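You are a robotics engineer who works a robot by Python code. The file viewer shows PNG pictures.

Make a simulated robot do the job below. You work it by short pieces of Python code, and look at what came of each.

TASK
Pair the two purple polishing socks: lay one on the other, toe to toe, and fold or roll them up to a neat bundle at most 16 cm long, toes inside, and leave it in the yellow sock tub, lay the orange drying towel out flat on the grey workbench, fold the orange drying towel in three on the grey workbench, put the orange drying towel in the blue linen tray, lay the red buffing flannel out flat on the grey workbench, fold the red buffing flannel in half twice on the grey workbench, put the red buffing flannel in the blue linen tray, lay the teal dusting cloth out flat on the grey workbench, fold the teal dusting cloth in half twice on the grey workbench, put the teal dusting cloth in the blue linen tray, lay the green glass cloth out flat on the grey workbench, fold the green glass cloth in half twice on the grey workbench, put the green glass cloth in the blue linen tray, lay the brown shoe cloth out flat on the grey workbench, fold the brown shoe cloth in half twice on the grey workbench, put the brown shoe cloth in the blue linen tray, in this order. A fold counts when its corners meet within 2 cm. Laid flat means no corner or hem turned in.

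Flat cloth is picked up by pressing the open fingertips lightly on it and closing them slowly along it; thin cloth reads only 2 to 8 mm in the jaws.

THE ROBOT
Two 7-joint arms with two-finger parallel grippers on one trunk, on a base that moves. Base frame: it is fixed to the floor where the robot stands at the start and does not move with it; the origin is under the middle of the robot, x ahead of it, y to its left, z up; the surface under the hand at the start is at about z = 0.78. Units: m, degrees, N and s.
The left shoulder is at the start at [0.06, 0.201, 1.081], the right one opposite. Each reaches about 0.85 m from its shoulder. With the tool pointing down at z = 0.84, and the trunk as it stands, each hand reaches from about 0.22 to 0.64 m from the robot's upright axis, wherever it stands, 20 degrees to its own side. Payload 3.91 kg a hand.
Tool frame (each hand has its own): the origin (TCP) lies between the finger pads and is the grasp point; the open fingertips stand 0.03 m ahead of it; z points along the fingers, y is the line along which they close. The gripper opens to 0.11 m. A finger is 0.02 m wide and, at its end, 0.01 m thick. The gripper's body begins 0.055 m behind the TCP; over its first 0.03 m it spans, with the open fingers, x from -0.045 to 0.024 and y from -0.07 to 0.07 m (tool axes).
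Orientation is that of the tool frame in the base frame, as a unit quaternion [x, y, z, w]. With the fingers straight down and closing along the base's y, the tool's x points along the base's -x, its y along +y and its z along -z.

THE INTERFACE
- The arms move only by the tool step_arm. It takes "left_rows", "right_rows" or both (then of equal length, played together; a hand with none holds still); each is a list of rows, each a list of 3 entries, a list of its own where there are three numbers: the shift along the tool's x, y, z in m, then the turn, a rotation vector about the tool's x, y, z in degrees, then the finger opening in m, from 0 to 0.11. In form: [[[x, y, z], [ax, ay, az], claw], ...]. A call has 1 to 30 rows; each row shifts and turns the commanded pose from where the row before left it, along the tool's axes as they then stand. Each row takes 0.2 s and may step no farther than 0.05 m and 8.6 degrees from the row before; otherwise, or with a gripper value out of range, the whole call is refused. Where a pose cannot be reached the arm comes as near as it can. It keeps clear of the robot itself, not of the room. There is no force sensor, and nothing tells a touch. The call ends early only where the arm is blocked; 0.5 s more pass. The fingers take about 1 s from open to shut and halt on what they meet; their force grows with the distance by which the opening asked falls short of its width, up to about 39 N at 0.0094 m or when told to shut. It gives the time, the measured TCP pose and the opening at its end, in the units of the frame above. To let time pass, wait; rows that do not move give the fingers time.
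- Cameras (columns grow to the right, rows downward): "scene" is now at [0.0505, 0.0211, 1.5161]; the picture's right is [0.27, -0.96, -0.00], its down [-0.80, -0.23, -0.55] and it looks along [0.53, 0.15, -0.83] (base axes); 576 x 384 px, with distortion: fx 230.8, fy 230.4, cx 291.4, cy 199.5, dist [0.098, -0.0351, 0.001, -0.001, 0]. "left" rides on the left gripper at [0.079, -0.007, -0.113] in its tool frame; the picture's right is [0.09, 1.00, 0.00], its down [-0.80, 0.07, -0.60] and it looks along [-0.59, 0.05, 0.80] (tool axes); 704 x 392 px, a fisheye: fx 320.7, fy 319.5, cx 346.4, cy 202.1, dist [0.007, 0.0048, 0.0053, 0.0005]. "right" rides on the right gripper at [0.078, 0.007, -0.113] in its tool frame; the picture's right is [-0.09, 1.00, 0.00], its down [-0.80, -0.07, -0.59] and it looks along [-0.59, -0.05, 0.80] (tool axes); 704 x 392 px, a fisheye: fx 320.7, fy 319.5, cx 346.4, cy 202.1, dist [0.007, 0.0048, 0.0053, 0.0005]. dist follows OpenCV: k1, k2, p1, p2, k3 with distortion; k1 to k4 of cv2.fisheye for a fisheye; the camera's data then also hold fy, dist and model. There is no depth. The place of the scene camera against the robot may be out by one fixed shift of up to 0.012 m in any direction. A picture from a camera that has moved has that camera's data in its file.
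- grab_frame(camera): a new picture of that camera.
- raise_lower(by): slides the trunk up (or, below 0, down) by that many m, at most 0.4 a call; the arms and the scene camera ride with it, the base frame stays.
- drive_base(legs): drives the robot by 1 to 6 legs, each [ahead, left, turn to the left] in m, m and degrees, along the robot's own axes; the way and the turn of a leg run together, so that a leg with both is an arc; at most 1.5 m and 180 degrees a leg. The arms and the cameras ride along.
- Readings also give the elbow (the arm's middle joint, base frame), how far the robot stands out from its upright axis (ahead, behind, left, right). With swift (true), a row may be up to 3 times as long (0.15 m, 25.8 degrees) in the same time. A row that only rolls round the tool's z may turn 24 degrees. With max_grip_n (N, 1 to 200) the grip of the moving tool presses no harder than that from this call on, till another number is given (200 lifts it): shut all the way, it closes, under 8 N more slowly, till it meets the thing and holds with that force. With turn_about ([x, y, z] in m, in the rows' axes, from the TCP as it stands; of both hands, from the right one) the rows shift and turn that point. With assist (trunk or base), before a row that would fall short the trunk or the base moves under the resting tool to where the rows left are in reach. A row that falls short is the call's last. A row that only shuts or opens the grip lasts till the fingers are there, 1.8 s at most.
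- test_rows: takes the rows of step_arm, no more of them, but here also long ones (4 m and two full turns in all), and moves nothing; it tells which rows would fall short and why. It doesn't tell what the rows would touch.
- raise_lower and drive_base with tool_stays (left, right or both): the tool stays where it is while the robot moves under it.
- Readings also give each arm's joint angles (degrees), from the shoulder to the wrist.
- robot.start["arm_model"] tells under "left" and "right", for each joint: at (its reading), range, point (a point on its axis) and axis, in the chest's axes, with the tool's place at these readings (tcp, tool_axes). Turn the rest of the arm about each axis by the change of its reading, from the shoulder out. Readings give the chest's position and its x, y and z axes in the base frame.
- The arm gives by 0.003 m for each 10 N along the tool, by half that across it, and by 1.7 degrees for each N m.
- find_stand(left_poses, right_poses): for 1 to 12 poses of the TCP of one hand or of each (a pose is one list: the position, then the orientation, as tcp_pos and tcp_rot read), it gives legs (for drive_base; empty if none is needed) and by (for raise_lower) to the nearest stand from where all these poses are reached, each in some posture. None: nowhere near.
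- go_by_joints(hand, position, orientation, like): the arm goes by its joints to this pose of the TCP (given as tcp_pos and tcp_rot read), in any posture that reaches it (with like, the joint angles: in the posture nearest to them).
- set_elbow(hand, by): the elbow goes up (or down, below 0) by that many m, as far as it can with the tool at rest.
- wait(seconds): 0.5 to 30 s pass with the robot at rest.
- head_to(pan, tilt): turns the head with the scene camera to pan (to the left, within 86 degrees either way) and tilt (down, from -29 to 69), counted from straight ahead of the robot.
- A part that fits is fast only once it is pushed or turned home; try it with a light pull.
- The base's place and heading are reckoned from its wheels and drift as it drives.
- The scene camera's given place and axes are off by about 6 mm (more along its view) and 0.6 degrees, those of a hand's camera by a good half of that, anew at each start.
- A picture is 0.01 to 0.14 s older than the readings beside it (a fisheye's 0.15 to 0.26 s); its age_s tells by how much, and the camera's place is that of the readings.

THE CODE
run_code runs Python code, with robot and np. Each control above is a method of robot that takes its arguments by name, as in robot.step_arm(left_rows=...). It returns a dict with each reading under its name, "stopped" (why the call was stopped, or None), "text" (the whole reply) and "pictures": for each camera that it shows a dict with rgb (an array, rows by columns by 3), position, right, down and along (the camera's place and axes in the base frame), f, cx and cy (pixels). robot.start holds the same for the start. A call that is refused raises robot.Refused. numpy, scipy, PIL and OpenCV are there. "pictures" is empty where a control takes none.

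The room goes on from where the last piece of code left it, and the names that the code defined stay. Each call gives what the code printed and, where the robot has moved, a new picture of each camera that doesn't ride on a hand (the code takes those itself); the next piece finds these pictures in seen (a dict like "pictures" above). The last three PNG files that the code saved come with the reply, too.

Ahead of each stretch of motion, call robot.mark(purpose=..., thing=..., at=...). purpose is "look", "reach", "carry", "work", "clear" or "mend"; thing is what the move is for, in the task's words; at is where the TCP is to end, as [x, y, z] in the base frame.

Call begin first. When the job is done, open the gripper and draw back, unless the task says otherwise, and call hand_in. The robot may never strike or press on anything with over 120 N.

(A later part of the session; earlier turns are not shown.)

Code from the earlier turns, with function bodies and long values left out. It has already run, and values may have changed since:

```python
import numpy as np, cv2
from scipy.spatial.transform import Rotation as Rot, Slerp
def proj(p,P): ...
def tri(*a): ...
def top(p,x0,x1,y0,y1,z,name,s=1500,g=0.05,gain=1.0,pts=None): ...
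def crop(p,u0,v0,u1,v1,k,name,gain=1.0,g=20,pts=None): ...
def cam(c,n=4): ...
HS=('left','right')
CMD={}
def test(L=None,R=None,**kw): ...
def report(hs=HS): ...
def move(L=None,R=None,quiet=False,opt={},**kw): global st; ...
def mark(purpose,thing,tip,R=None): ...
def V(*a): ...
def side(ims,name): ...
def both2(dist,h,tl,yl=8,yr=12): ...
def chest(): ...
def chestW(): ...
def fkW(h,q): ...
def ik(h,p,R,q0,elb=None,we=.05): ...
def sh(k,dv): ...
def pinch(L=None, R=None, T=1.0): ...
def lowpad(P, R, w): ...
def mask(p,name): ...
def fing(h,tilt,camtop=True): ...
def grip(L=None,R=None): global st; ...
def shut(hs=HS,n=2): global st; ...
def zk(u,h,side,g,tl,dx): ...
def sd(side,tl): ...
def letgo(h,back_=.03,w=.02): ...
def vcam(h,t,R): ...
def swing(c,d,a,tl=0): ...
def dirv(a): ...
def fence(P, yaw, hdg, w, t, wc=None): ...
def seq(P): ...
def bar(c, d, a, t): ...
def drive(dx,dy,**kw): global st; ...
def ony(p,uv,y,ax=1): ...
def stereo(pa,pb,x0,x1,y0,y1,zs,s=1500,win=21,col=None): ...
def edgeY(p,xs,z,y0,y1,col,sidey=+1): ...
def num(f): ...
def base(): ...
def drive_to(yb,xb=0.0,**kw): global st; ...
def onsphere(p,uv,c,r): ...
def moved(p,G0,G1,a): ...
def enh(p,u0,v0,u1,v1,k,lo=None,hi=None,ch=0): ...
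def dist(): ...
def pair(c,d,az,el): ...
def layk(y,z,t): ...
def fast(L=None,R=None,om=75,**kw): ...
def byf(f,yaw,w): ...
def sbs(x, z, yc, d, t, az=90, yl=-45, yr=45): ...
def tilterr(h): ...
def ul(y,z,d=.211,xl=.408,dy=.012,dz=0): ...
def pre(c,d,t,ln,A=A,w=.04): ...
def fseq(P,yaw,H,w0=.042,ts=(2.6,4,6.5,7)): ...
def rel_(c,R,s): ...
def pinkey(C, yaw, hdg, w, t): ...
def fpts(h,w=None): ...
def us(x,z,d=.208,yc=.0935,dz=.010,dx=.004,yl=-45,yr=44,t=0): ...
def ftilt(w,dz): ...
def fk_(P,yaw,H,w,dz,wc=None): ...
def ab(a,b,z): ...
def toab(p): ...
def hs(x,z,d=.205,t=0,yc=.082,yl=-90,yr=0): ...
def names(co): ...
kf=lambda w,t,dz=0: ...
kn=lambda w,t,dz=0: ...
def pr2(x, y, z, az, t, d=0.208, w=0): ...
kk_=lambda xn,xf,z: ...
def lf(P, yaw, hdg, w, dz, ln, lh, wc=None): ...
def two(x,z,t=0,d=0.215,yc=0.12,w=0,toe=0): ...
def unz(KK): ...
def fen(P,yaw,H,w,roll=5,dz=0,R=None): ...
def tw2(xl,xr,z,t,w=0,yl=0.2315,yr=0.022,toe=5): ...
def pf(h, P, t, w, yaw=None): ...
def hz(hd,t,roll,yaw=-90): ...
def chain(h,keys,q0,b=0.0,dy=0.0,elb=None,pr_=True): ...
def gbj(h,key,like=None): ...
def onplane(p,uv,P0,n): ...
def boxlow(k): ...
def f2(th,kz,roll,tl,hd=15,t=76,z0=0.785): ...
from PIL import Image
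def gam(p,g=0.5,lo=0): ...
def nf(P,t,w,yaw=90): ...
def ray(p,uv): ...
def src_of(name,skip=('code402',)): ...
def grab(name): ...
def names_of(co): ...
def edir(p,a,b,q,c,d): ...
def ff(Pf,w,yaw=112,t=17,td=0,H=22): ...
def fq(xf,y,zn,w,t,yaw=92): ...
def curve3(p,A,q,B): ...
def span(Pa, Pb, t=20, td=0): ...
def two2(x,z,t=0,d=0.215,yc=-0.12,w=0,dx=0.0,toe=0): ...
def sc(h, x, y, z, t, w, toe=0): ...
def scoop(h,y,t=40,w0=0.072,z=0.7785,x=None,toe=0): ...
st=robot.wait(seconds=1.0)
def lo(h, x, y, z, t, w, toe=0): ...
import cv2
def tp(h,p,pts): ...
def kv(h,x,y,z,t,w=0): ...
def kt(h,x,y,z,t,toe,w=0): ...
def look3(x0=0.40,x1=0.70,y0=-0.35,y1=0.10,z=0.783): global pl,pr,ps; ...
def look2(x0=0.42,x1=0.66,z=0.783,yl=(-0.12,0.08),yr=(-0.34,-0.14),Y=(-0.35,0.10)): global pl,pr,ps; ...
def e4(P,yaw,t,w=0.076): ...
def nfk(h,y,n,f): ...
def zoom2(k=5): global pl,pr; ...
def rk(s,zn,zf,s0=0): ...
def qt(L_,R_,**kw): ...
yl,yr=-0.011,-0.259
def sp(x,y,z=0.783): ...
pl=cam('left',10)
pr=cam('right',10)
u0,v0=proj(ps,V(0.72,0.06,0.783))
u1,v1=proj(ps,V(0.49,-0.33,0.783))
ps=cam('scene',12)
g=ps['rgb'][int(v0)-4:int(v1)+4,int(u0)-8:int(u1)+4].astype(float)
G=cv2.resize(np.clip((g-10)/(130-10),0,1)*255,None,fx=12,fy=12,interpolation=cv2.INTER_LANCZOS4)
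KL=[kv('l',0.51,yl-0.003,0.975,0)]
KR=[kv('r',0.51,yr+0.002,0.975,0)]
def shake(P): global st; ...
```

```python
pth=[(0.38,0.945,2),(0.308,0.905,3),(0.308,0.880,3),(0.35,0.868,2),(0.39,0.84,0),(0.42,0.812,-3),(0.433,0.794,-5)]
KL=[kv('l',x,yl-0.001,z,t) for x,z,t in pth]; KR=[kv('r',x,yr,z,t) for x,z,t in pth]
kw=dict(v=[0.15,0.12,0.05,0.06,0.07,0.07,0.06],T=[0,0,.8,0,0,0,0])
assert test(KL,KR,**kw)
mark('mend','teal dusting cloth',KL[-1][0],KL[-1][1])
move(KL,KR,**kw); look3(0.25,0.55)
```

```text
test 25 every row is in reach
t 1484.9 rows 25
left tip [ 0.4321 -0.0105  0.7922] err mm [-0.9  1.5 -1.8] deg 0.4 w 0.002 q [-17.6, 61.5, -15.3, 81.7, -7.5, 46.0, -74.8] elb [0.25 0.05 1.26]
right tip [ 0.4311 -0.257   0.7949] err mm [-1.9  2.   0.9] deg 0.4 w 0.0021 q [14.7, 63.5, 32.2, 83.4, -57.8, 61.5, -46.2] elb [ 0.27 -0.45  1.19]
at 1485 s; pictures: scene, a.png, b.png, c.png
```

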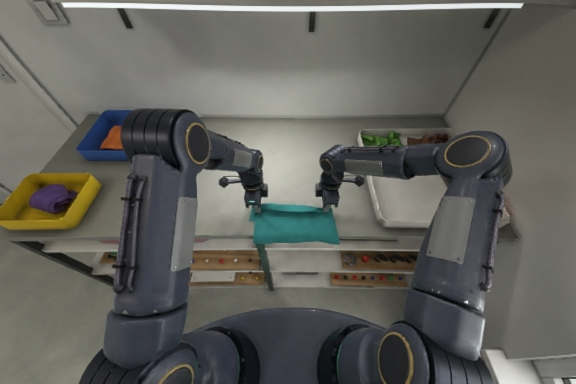

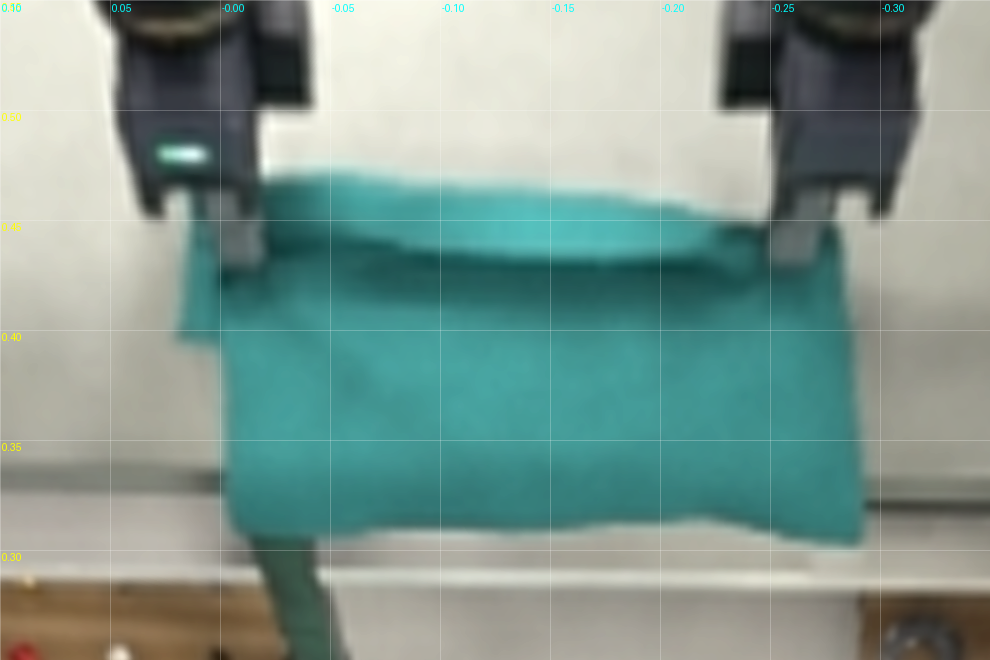

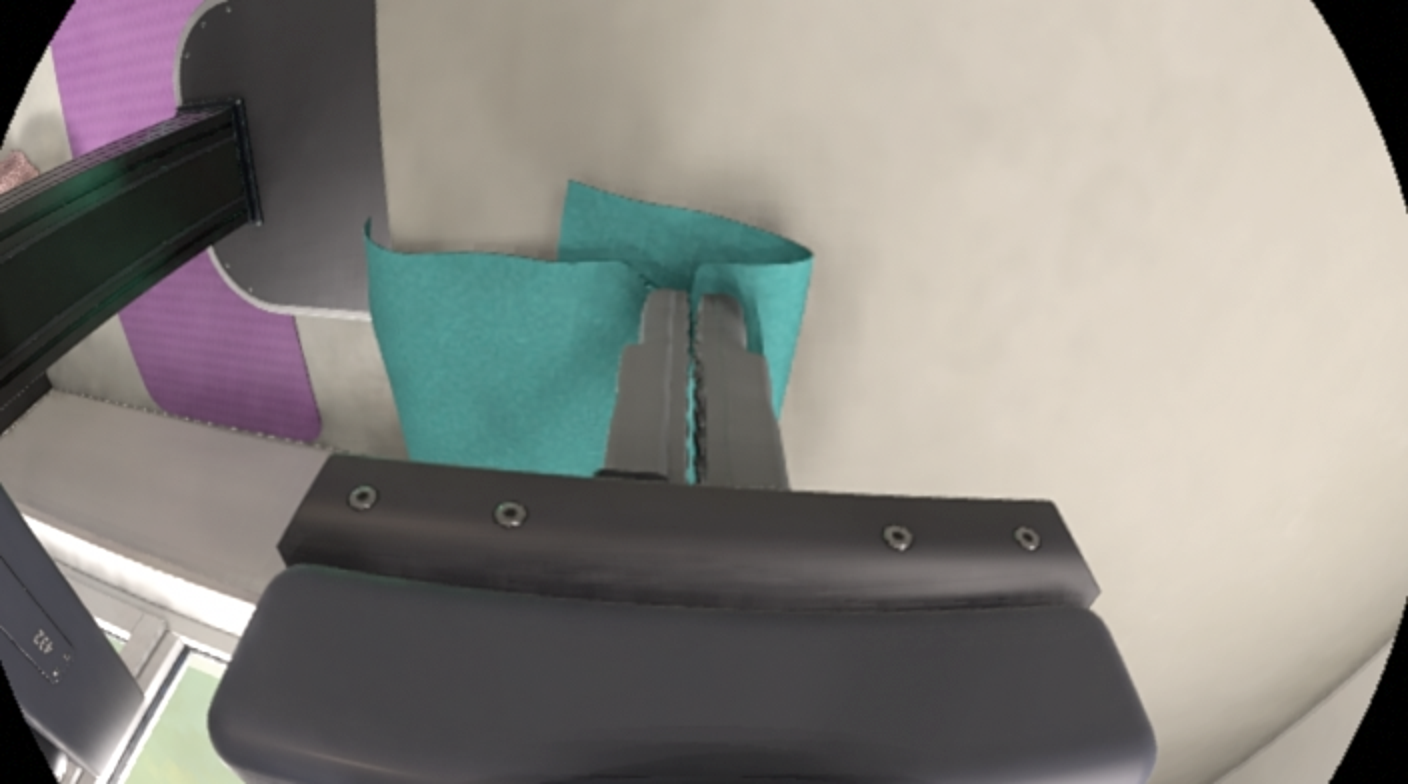

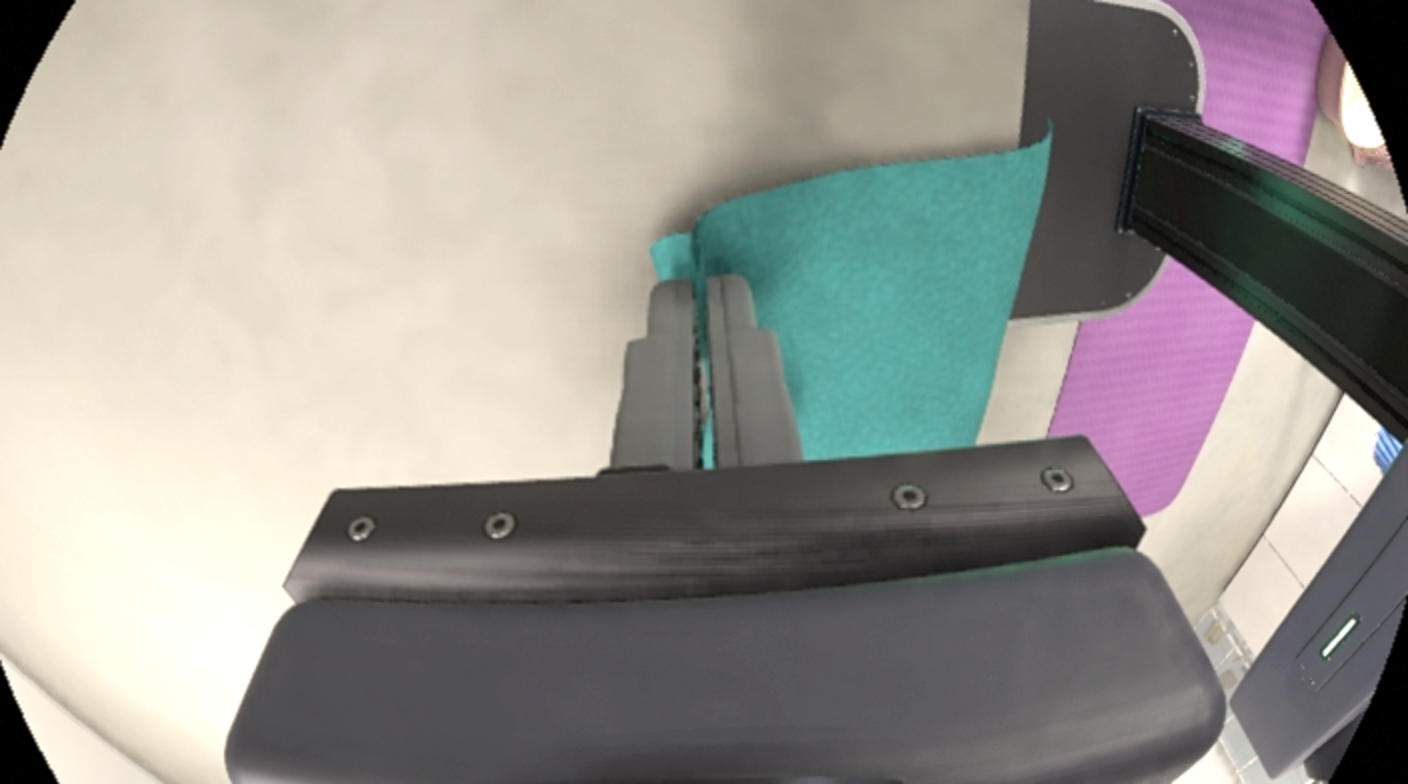

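```python
yl,yr=-0.016,-0.277
KL=[kv('l',0.441,-0.012,0.794,-4),kv('l',0.452,-0.012,0.795,-3,0.022),kv('l',0.458,-0.012,0.825,0,0.03),kv('l',0.42,-0.013,0.85,15,0.045),sc('l',0.365,yl,0.825,42,0.06),lo('l',0.316,yl,0.748,50,0.064)]
KR=[kv('r',0.445,-0.259,0.794,-4),kv('r',0.456,-0.259,0.795,-3,0.022),kv('r',0.462,-0.259,0.825,0,0.03),kv('r',0.42,-0.267,0.85,15,0.045),sc('r',0.365,yr,0.825,42,0.06),lo('r',0.316,yr,0.748,50,0.064)]
kw=dict(v=[0.05,0.04,0.08,0.12,0.12,0.08],T=[.2,.7,0,0,0,0])
for k in KL[-2:]:
    y=k[1].as_matrix()[:,1]; print(k[0]-y*k[2]/2,k[0]+y*k[2]/2)
assert test(KL,KR,**kw)
mark('mend','teal dusting cloth',KL[-1][0],KL[-1][1])
move(KL[:-1],KR[:-1],v=kw['v'][:-1],T=kw['T'][:-1]); look2(0.28,0.52,z=0.782)
```

```text
[ 0.3204 -0.016   0.7849] [ 0.365 -0.016  0.825]
[ 0.316 -0.016  0.748] [ 0.3571 -0.016   0.797 ]
test 16 right hand would fall short: row 15, 16 (row 15: joint 5 at its end (1 is at the shoulder); short by 0.006 m and 1.0 degrees; another posture of the arm reaches the last pose; with assist the robot looks for a place from which the rows are in reach)
Traceback (most recent call last):
  File "code522", line 7, in <module>
    assert test(KL,KR,**kw)
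           ~~~~^^^^^^^^^^^^
AssertionError
at 1485 s; pictures: scene
```

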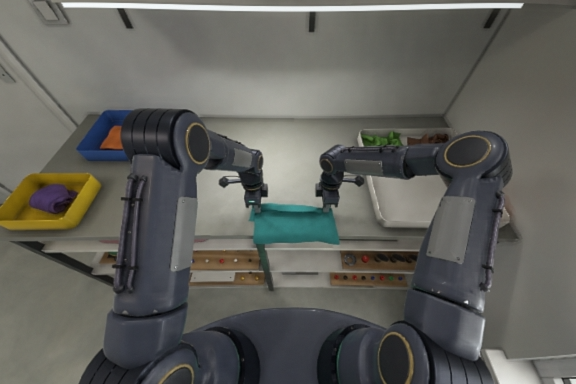

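```python
def clampseq(h,y,t0,toe):
    return [sc(h,0.365,y,0.825,t0-8,0.06,toe),lo(h,0.318,y,0.748,t0,0.064,toe),lo(h,0.331,y,0.746,t0,0.058,toe),lo(h,0.332,y,0.765,t0-2,0.031,toe),lo(h,0.332,y,0.780,t0-4,0.01,toe),lo(h,0.334,y,0.785,t0-8,0,toe)]
for t0 in (50,46,42):
    for toe in (0,6,12,-6):
        r=qt(KL[:4]+clampseq('l',yl,t0,toe),KR[:4]+clampseq('r',yr,t0,toe),v=0.1)
        print(t0,toe,r[0],r[1][:150].strip())
```

```text
50 0 False test 18 right hand would fall short: row 13 (row 13: joint 5 at its end (1 is at the shoulder); short by 0.014 m and 3.0 degrees; another posture of t
50 6 False test 18 right hand would fall short: row 13, 14 (row 13: joint 5 at its end (1 is at the shoulder); short by 0.024 m and 5.0 degrees; another posture
50 12 False test 18 right hand would fall short: row 13 (row 13: joint 5 at its end (1 is at the shoulder); short by 0.019 m and 4.0 degrees; another posture of t
50 -6 True test 18 every row is in reach
46 0 True test 18 every row is in reach
46 6 False test 18 right hand would fall short: row 13 (row 13: joint 5 at its end (1 is at the shoulder); short by 0.012 m and 2.0 degrees; another posture of t
46 12 True test 18 every row is in reach
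46 -6 True test 18 every row is in reach
42 0 True test 18 every row is in reach
42 6 True test 18 every row is in reach
42 12 True test 18 every row is in reach
42 -6 True test 18 every row is in reach
at 1485 s; pictures: scene
```

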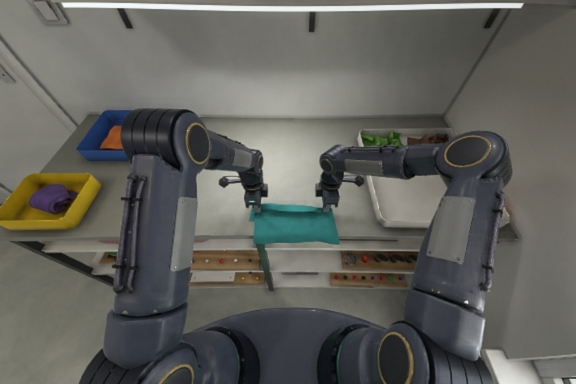

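```python
KL=KL[:4]+[sc('l',0.366,yl,0.825,37,0.062),lo('l',0.316,yl,0.750,45,0.068)]
KR=KR[:4]+[sc('r',0.366,yr,0.825,37,0.062),lo('r',0.316,yr,0.750,45,0.068)]
assert test(KL,KR,**kw)
mark('mend','teal dusting cloth',KL[-1][0],KL[-1][1])
move(KL,KR,**kw); look3(0.25,0.55)
```

```text
test 16 every row is in reach
t 1488.7 rows 16
left tip [ 0.3388 -0.015   0.7741] err mm [-1.2  1.   0.1] deg 0.4 w 0.0685 q [-54.1, 82.4, -37.9, 132.2, 10.7, -50.6, -52.2] elb [ 0.17 -0.16  1.21]
right tip [ 0.3391 -0.2758  0.7743] err mm [-0.9  1.2  0.3] deg 0.3 w 0.0683 q [21.0, 67.5, 18.3, 135.0, -164.6, 72.8, 48.6] elb [ 0.26 -0.47  1.16]
at 1489 s; pictures: scene, a.png, b.png, c.png
```

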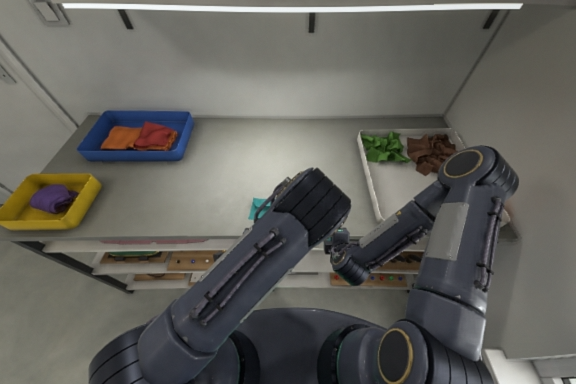

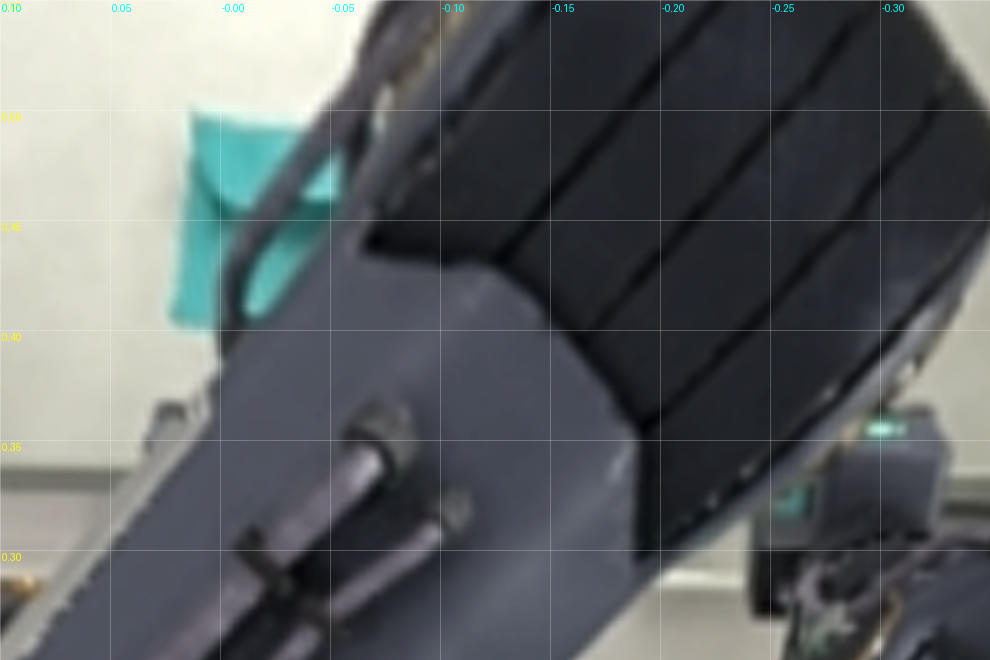

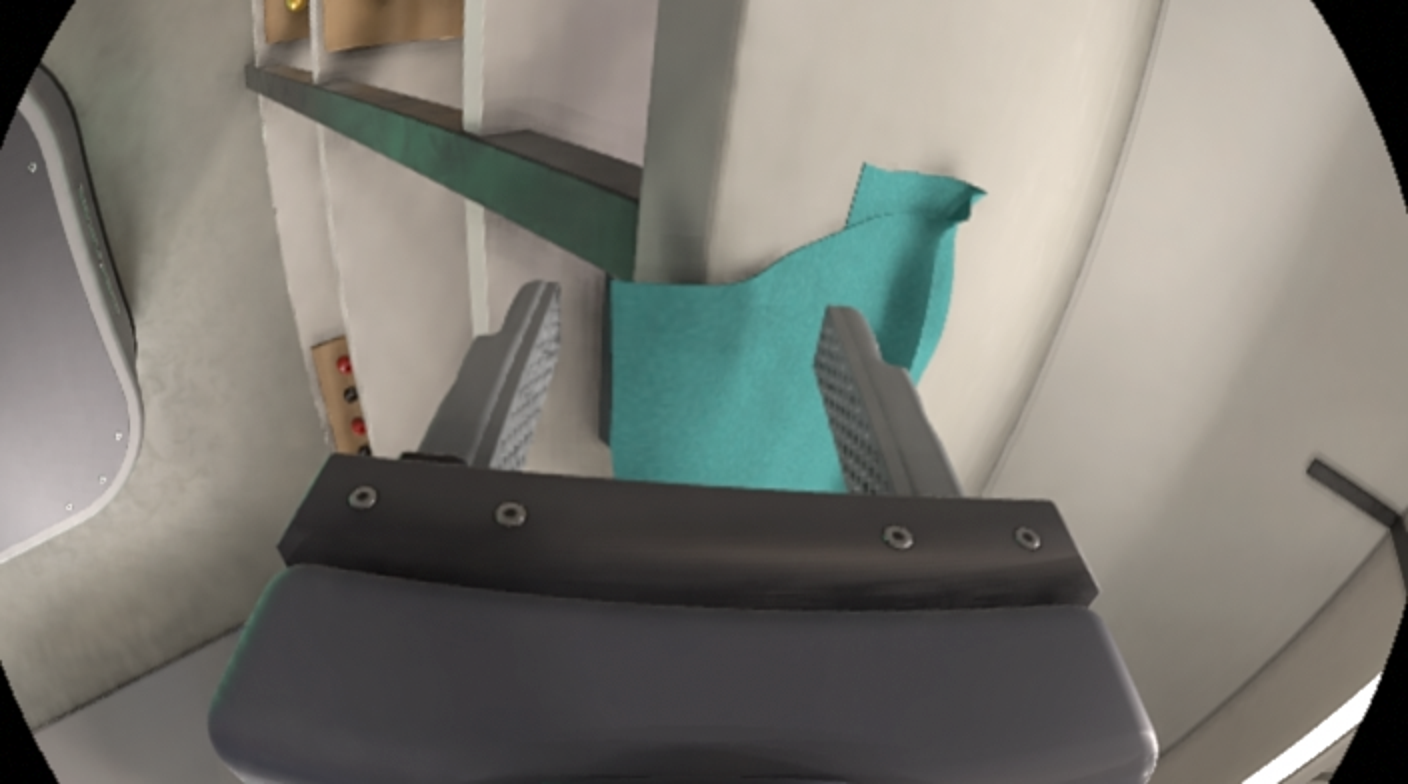

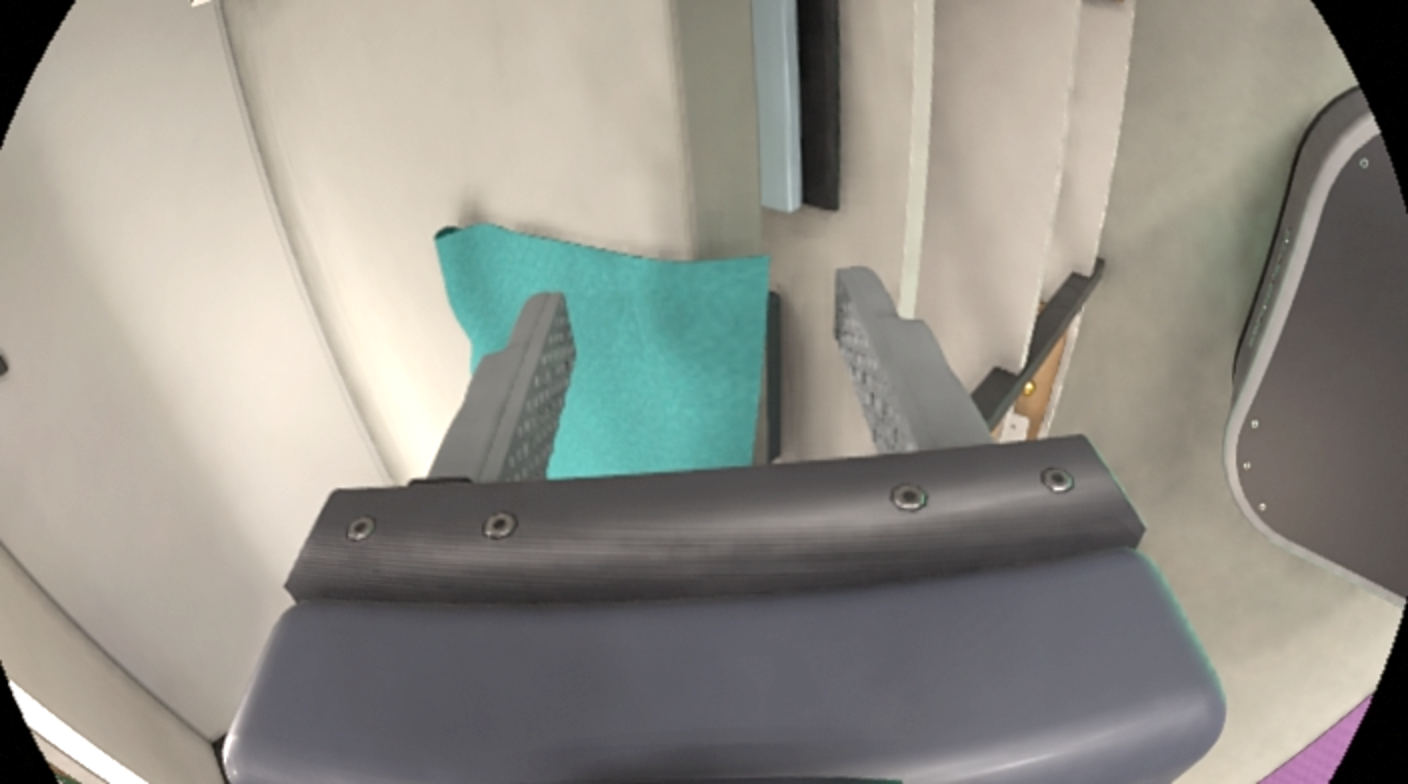

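```python
def cl2(h,y,t0=45): return [lo(h,0.322,y,0.742,t0,0.066),lo(h,0.332,y,0.742,t0,0.064),lo(h,0.332,y,0.765,t0-1,0.032),lo(h,0.332,y,0.780,t0-3,0.011),lo(h,0.334,y,0.785,t0-6,0),None]
KL=cl2('l',yl-0.002);KR=cl2('r',yr)
kw=dict(v=0.04,T=[.3,.3,.7,.6,.4,.6])
assert test(KL,KR,**kw)
mark('mend','teal dusting cloth',KL[-2][0],KL[-2][1])
move(KL,KR,**kw); zoom2()
```

```text
test 16 right hand would fall short: row 2 (row 2: joint 5 at its end (1 is at the shoulder); short by 0.005 m and 0.0 degrees; another posture of the arm reaches the last pose; with assist the robot looks for a place from which the rows are in reach)
Traceback (most recent call last):
  File "code525", line 4, in <module>
    assert test(KL,KR,**kw)
           ~~~~^^^^^^^^^^^^
AssertionError
at 1489 s; pictures: scene
```

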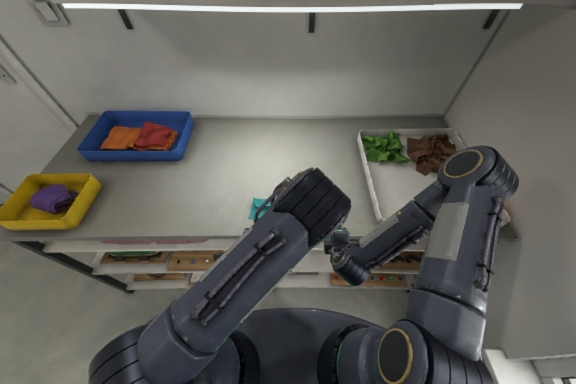

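```python
KR=[lo('r',0.323,yr,0.744,43,0.066),lo('r',0.332,yr,0.744,43,0.064),lo('r',0.332,yr,0.765,42.5,0.033),lo('r',0.332,yr,0.780,41,0.011),lo('r',0.334,yr,0.785,39,0),None]
assert test(KL,KR,**kw)
mark('mend','teal dusting cloth',KL[-2][0],KL[-2][1])
move(KL,KR,**kw); zoom2()
```

```text
test 16 every row is in reach
t 1492.0 rows 16
left tip [ 0.3344 -0.0163  0.7875] err mm [0.4 1.7 2.5] deg 0.7 w 0.0017 q [-53.9, 74.9, -39.2, 133.0, 4.2, -41.6, -53.5] elb [ 0.16 -0.14  1.25]
right tip [ 0.3325 -0.2763  0.7864] err mm [-1.5  0.7  1.4] deg 0.6 w 0.0016 q [19.6, 60.7, 21.1, 135.8, -154.8, 63.5, 45.3] elb [ 0.25 -0.47  1.2 ]
at 1492 s; pictures: scene, a.png, b.png
```

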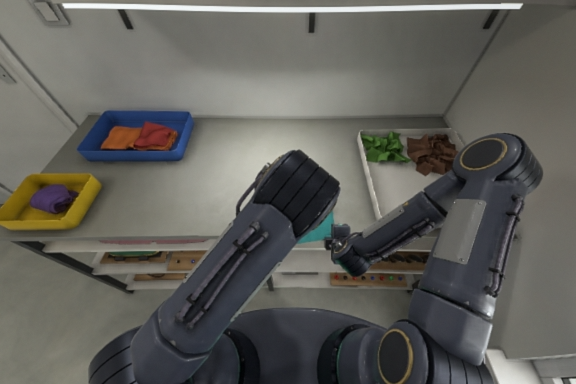

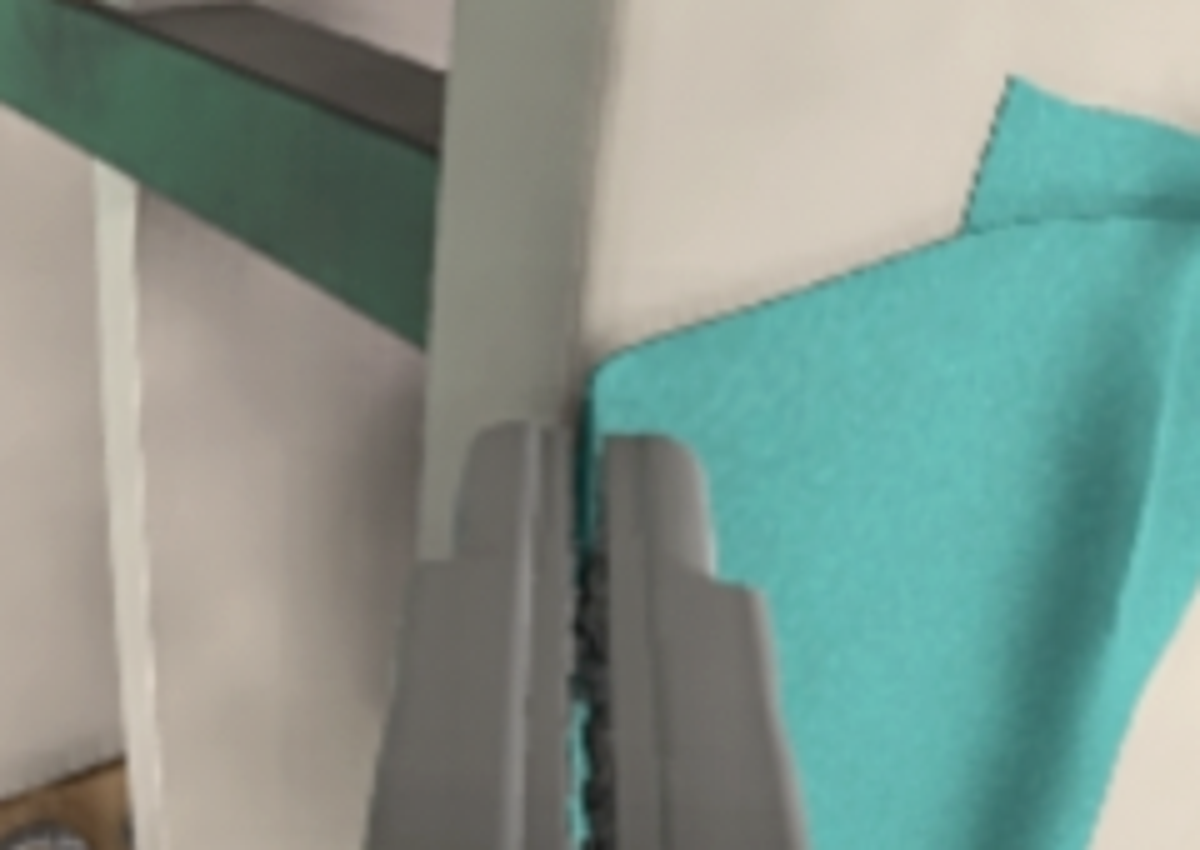

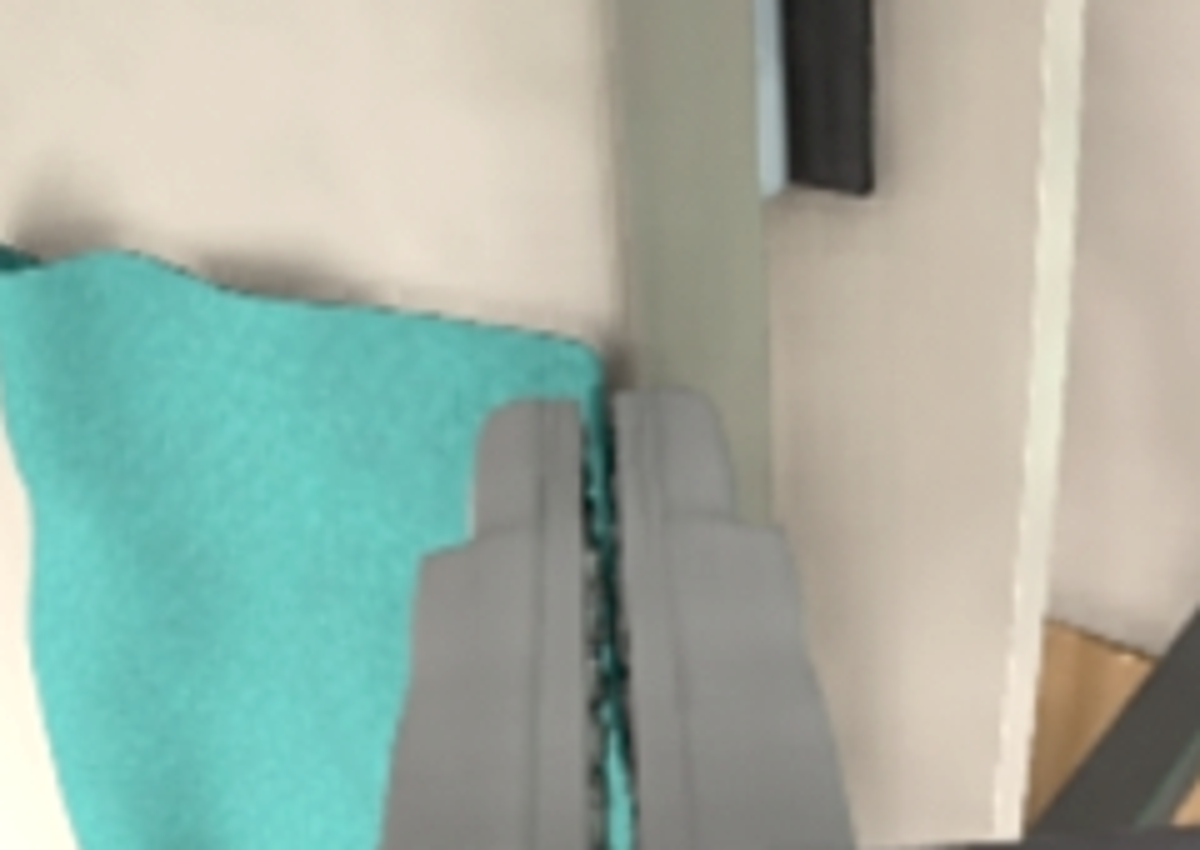

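```python
pth=[(0.36,0.85,36),(0.42,0.94,30),(0.46,1.02,28),(0.46,1.075,28)]
KL=[kv('l',x,-0.012,z,t) for x,z,t in pth]; KR=[kv('r',x,-0.273,z,t) for x,z,t in pth]
assert test(KL,KR,v=0.14)
mark('mend','teal dusting cloth',KL[-1][0],KL[-1][1])
move(KL,KR,v=0.14); look3(0.40,0.90,-0.45,0.2)
```

```text
test 13 every row is in reach
t 1495.1 rows 13
left tip [ 0.4606 -0.0098  1.0741] err mm [ 0.6  2.2 -0.9] deg 0.4 w 0.0017 q [-50.0, 27.8, -38.2, 95.1, -13.7, 40.5, -68.1] elb [0.07 0.07 1.4 ]
right tip [ 0.4572 -0.2703  1.0773] err mm [-2.8  2.7  2.3] deg 0.4 w 0.0016 q [10.3, 23.4, 36.6, 97.3, -53.6, 54.1, -43.9] elb [ 0.1  -0.45  1.36]
at 1496 s; pictures: scene, a.png, b.png, c.png
```

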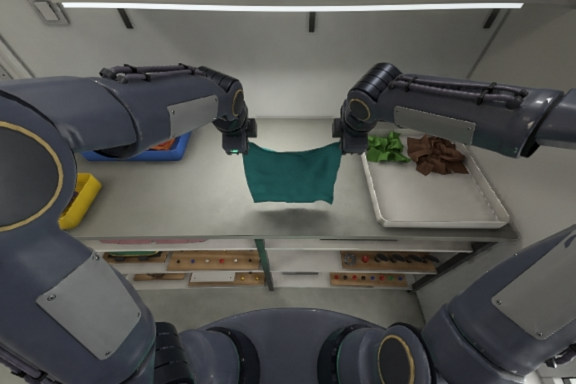

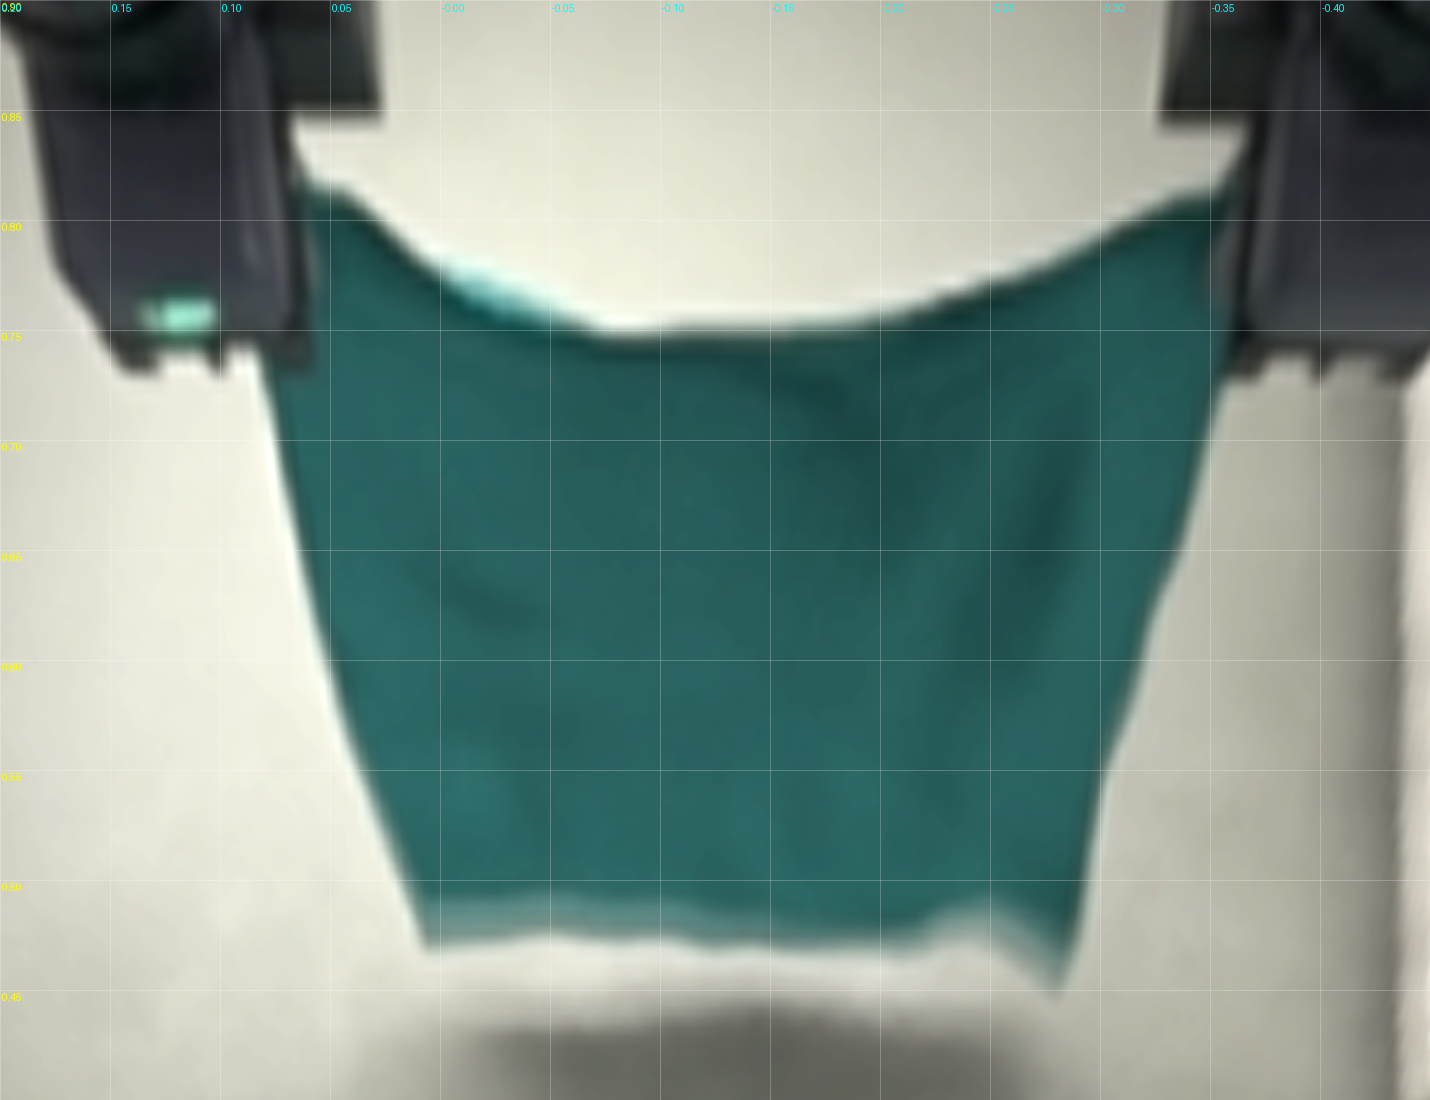

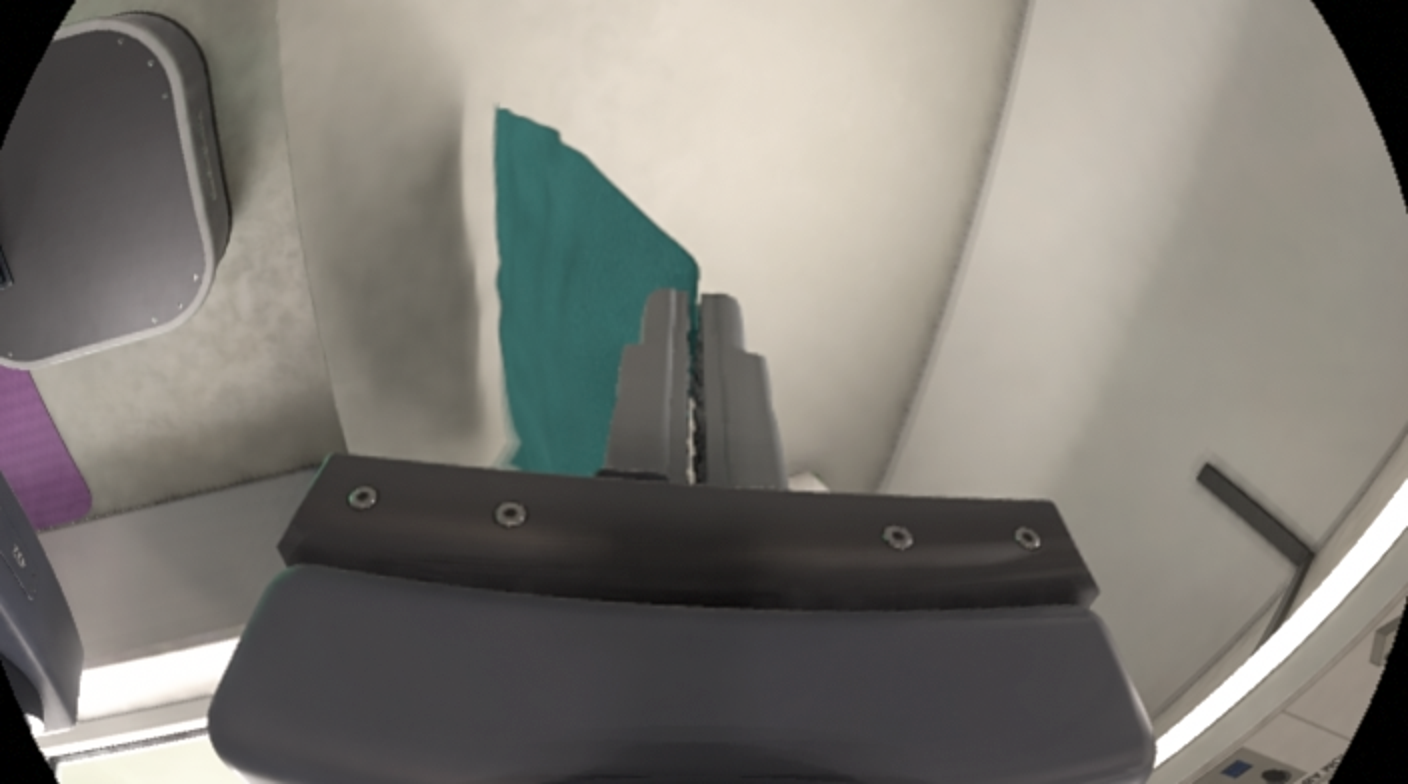

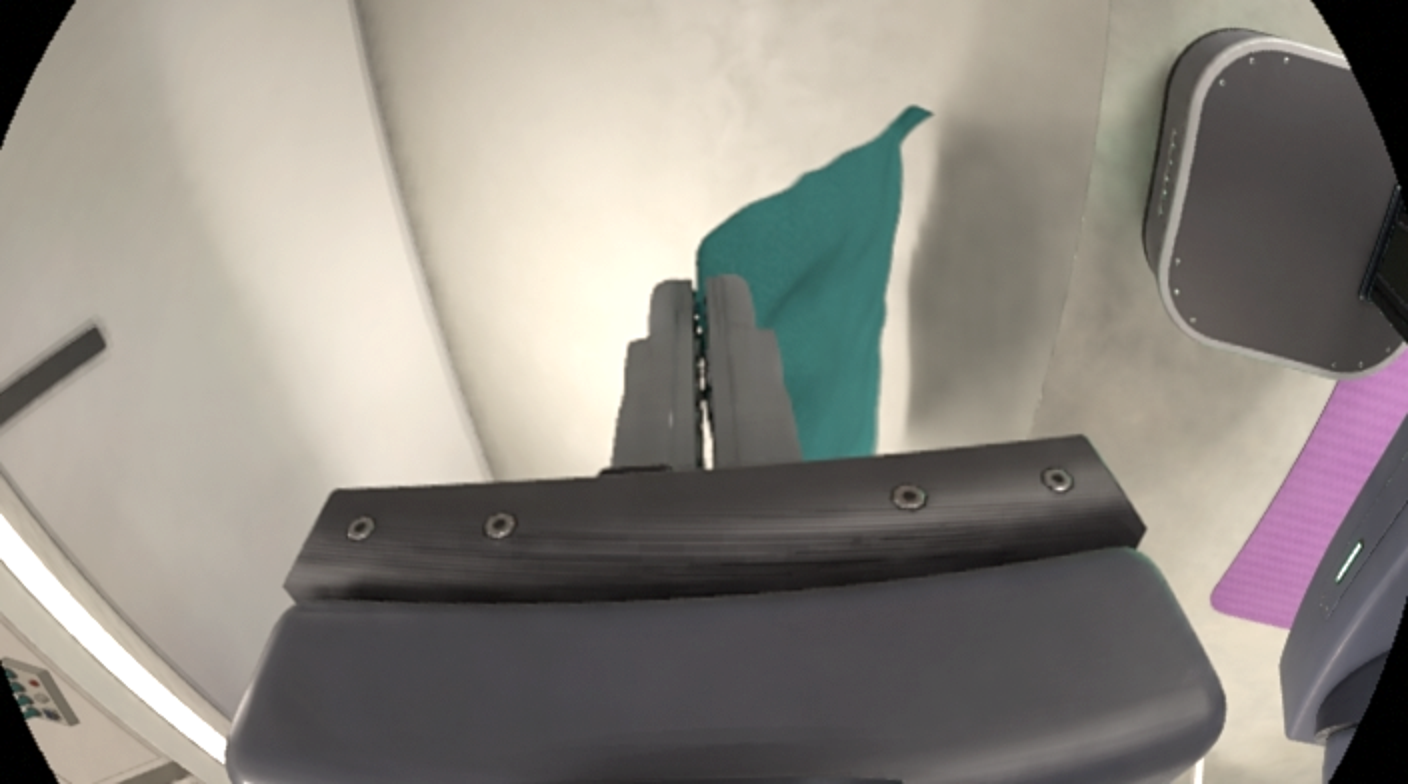

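```python
def duo(C,psi,z,t,d=0.261,toe=(0,0),w=0,ds=0.0):
    # both hands about centre C=(x,y); psi: heading of the fold direction u; ds: left ahead of right along u
    Rz=Rot.from_euler('z',psi,degrees=True); out=[]
    for h,sg,to in (('l',1,toe[0]),('r',-1,toe[1])):
        k=kt(h,sg*ds/2,sg*d/2,0,t,to,w); out.append((V(C[0],C[1],z)+Rz.apply(k[0]),Rz*k[1],w))
    return out
def uz(L): return [k[0] for k in L],[k[1] for k in L]
for psi in (-90,90):
  sg=-np.sign(psi)
  for xc in (0.455,0.47):
    for yh in (-0.055,0.0):
      y0=-0.125+sg*(yh+0.125); Y=lambda s:(xc,y0-sg*s)
      L=[duo((0.46,-0.125),psi/3,1.075,24),duo((0.46,-0.12+sg*0.03),2*psi/3,1.075,20),duo(Y(-0.01),psi,1.07,18),duo(Y(0.05),psi,1.0,18),duo(Y(0.15),psi,0.90,18),duo(Y(0.08),psi,0.84,20),duo(Y(0.02),psi,0.79,22),duo(Y(-0.02),psi,0.79,15)]
      r=qt(*uz(L),v=0.15); print(psi,xc,round(y0,3),r[0],r[1][:170].strip())
for d in (0.12,0.11):
  for toe in (0,8,15):
    for t0 in (45,38):
      pre=lambda h,y:[kt(h,0.42,y+(0.03 if h=='l' else -0.03),0.9,20,toe,0.05)]
      r=qt(pre('l',-0.125+d/2)+clampseq('l',-0.125+d/2,t0,toe),pre('r',-0.125-d/2)+clampseq('r',-0.125-d/2,t0,toe),v=0.15); print(d,toe,t0,r[0],r[1][:150].strip())
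```

```text
-90 0.455 -0.055 False test 32 left hand would fall short: row 7, 8 (row 7: the arm would meet the other arm; short by 0.003 m and 3.0 degrees; another posture of the arm reaches the last pose;
-90 0.455 0.0 False test 31 left hand would fall short: row 8, 9 (row 8: the arm would meet the other arm; short by 0.013 m and 7.0 degrees; another posture of the arm reaches the last pose;
-90 0.47 -0.055 False test 32 left hand would fall short: row 7, 8, 9, 10, 11, 12, 13 (row 7: joint 4 at its end (1 is at the shoulder); short by 0.008 m and 6.0 degrees; another posture of th
-90 0.47 0.0 False test 31 left hand would fall short: row 7, 8, 9, 15 (row 7: the arm would meet the other arm; short by 0.004 m and 2.0 degrees; another posture of the arm reaches the las
90 0.455 -0.195 False test 32 left hand would fall short: row 8 (row 8: the arm would meet the other arm; short by 0.008 m and 1.0 degrees; another posture of the arm reaches the last pose; wi
90 0.455 -0.25 False test 31 left hand would fall short: row 8 (row 8: the arm would meet the other arm; short by 0.034 m and 5.0 degrees; another posture of the arm reaches the last pose; wi
90 0.47 -0.195 False test 32 left hand would fall short: row 7, 8, 13 (row 7: the arm would meet the other arm; short by 0.024 m and 6.0 degrees; another posture of the arm reaches the last p
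90 0.47 -0.25 False test 31 left hand would fall short: row 7, 8, 9, 16 (row 7: the arm would meet the other arm; short by 0.014 m and 2.0 degrees; another posture of the arm reaches the las
0.12 0 45 True test 17 every row is in reach
0.12 0 38 True test 18 every row is in reach
0.12 8 45 True test 17 every row is in reach
0.12 8 38 True test 18 every row is in reach
0.12 15 45 False test 17 right hand would fall short: row 12, 13 (row 12: joint 5 at its end (1 is at the shoulder); short by 0.006 m and 1.0 degrees; another posture
0.12 15 38 True test 18 every row is in reach
0.11 0 45 True test 17 every row is in reach
0.11 0 38 True test 18 every row is in reach
0.11 8 45 True test 17 every row is in reach
0.11 8 38 True test 18 every row is in reach
0.11 15 45 False test 17 right hand would fall short: row 12, 13 (row 12: joint 5 at its end (1 is at the shoulder); short by 0.004 m and 1.0 degrees; another posture
0.11 15 38 True test 18 every row is in reach
at 1497 s; pictures: scene
```

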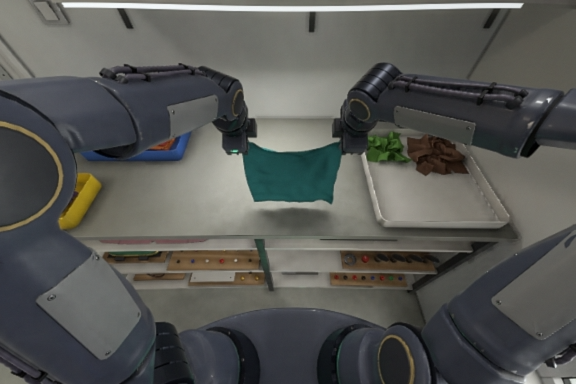

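```python
res={}
for xc in (0.455,0.465):
  for y0 in (-0.04,0.0):
    for p1 in (-60,-70):
      for t in (8,16):
        L=[duo((0.46,-0.10),-28,1.075,22),duo((0.47,y0+0.04),p1+8,1.07,t),duo((0.475,y0+0.02),p1,1.04,t),duo((0.47,y0-0.06),-82,0.975,t),duo((xc,y0-0.15),-90,0.90,t),duo((xc,y0-0.08),-90,0.84,18),duo((xc,y0-0.02),-90,0.79,20),duo((xc,y0+0.02),-90,0.79,15)]
        r=qt(*uz(L),v=0.15); print(xc,y0,p1,t,r[0],r[1][:170].strip())
```

```text
0.455 -0.04 -60 8 False test 28 left hand would fall short: row 18, 20 (row 18: joint 4 at its end (1 is at the shoulder); short by 0.025 m and 1.0 degrees; another posture of the arm reaches th
0.455 -0.04 -60 16 True test 28 every row is in reach
0.455 -0.04 -70 8 False test 28 left hand would fall short: row 18, 20 (row 18: joint 4 at its end (1 is at the shoulder); short by 0.013 m and 1.0 degrees; another posture of the arm reaches th
0.455 -0.04 -70 16 True test 28 every row is in reach
0.455 0.0 -60 8 True test 30 every row is in reach
0.455 0.0 -60 16 True test 30 every row is in reach
0.455 0.0 -70 8 True test 30 every row is in reach
0.455 0.0 -70 16 True test 30 every row is in reach
0.465 -0.04 -60 8 False test 28 left hand would fall short: row 17, 18, 19 (row 17: joint 4 at its end (1 is at the shoulder); short by 0.011 m and 1.0 degrees; another posture of the arm reache
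0.465 -0.04 -60 16 False test 28 left hand would fall short: row 19, 20 (row 19: joint 4 at its end (1 is at the shoulder); short by 0.011 m and 1.0 degrees; another posture of the arm reaches th
0.465 -0.04 -70 8 False test 28 left hand would fall short: row 18, 19 (row 18: joint 4 at its end (1 is at the shoulder); short by 0.038 m and 2.0 degrees; another posture of the arm reaches th
0.465 -0.04 -70 16 False test 28 left hand would fall short: row 19, 20 (row 19: joint 4 at its end (1 is at the shoulder); short by 0.012 m and 1.0 degrees; another posture of the arm reaches th
0.465 0.0 -60 8 False test 30 left hand would fall short: row 21 (row 21: joint 4 at its end (1 is at the shoulder); short by 0.02 m and 1.0 degrees; another posture of the arm reaches the las
0.465 0.0 -60 16 True test 30 every row is in reach
0.465 0.0 -70 8 False test 30 left hand would fall short: row 21 (row 21: joint 4 at its end (1 is at the shoulder); short by 0.02 m and 1.0 degrees; another posture of the arm reaches the las
0.465 0.0 -70 16 True test 30 every row is in reach
at 1497 s; pictures: scene
```

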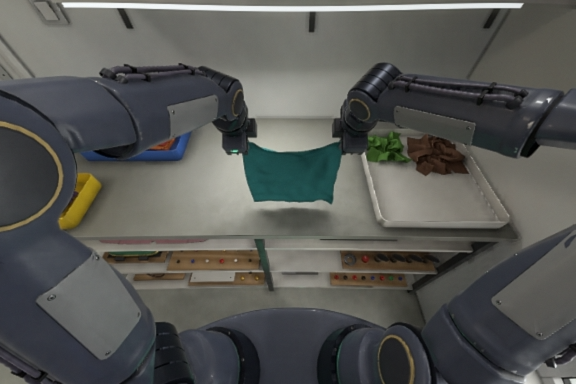

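```python
ps=cam('scene',6); pl=cam('left'); pr=cam('right')
top(ps,0.42,0.56,-0.33,0.06,0.783,'a.png',s=3000,g=0.02,gain=1.3)
side([Image.fromarray(gam(pl,0.8)['rgb'][30:110,220:320].astype(np.uint8)).resize((700,560),Image.BICUBIC),Image.fromarray(gam(pr,0.7)['rgb'][30:110,400:500].astype(np.uint8)).resize((700,560),Image.BICUBIC)],'b.png')
```

```text
at 1497 s; pictures: a.png, b.png
```

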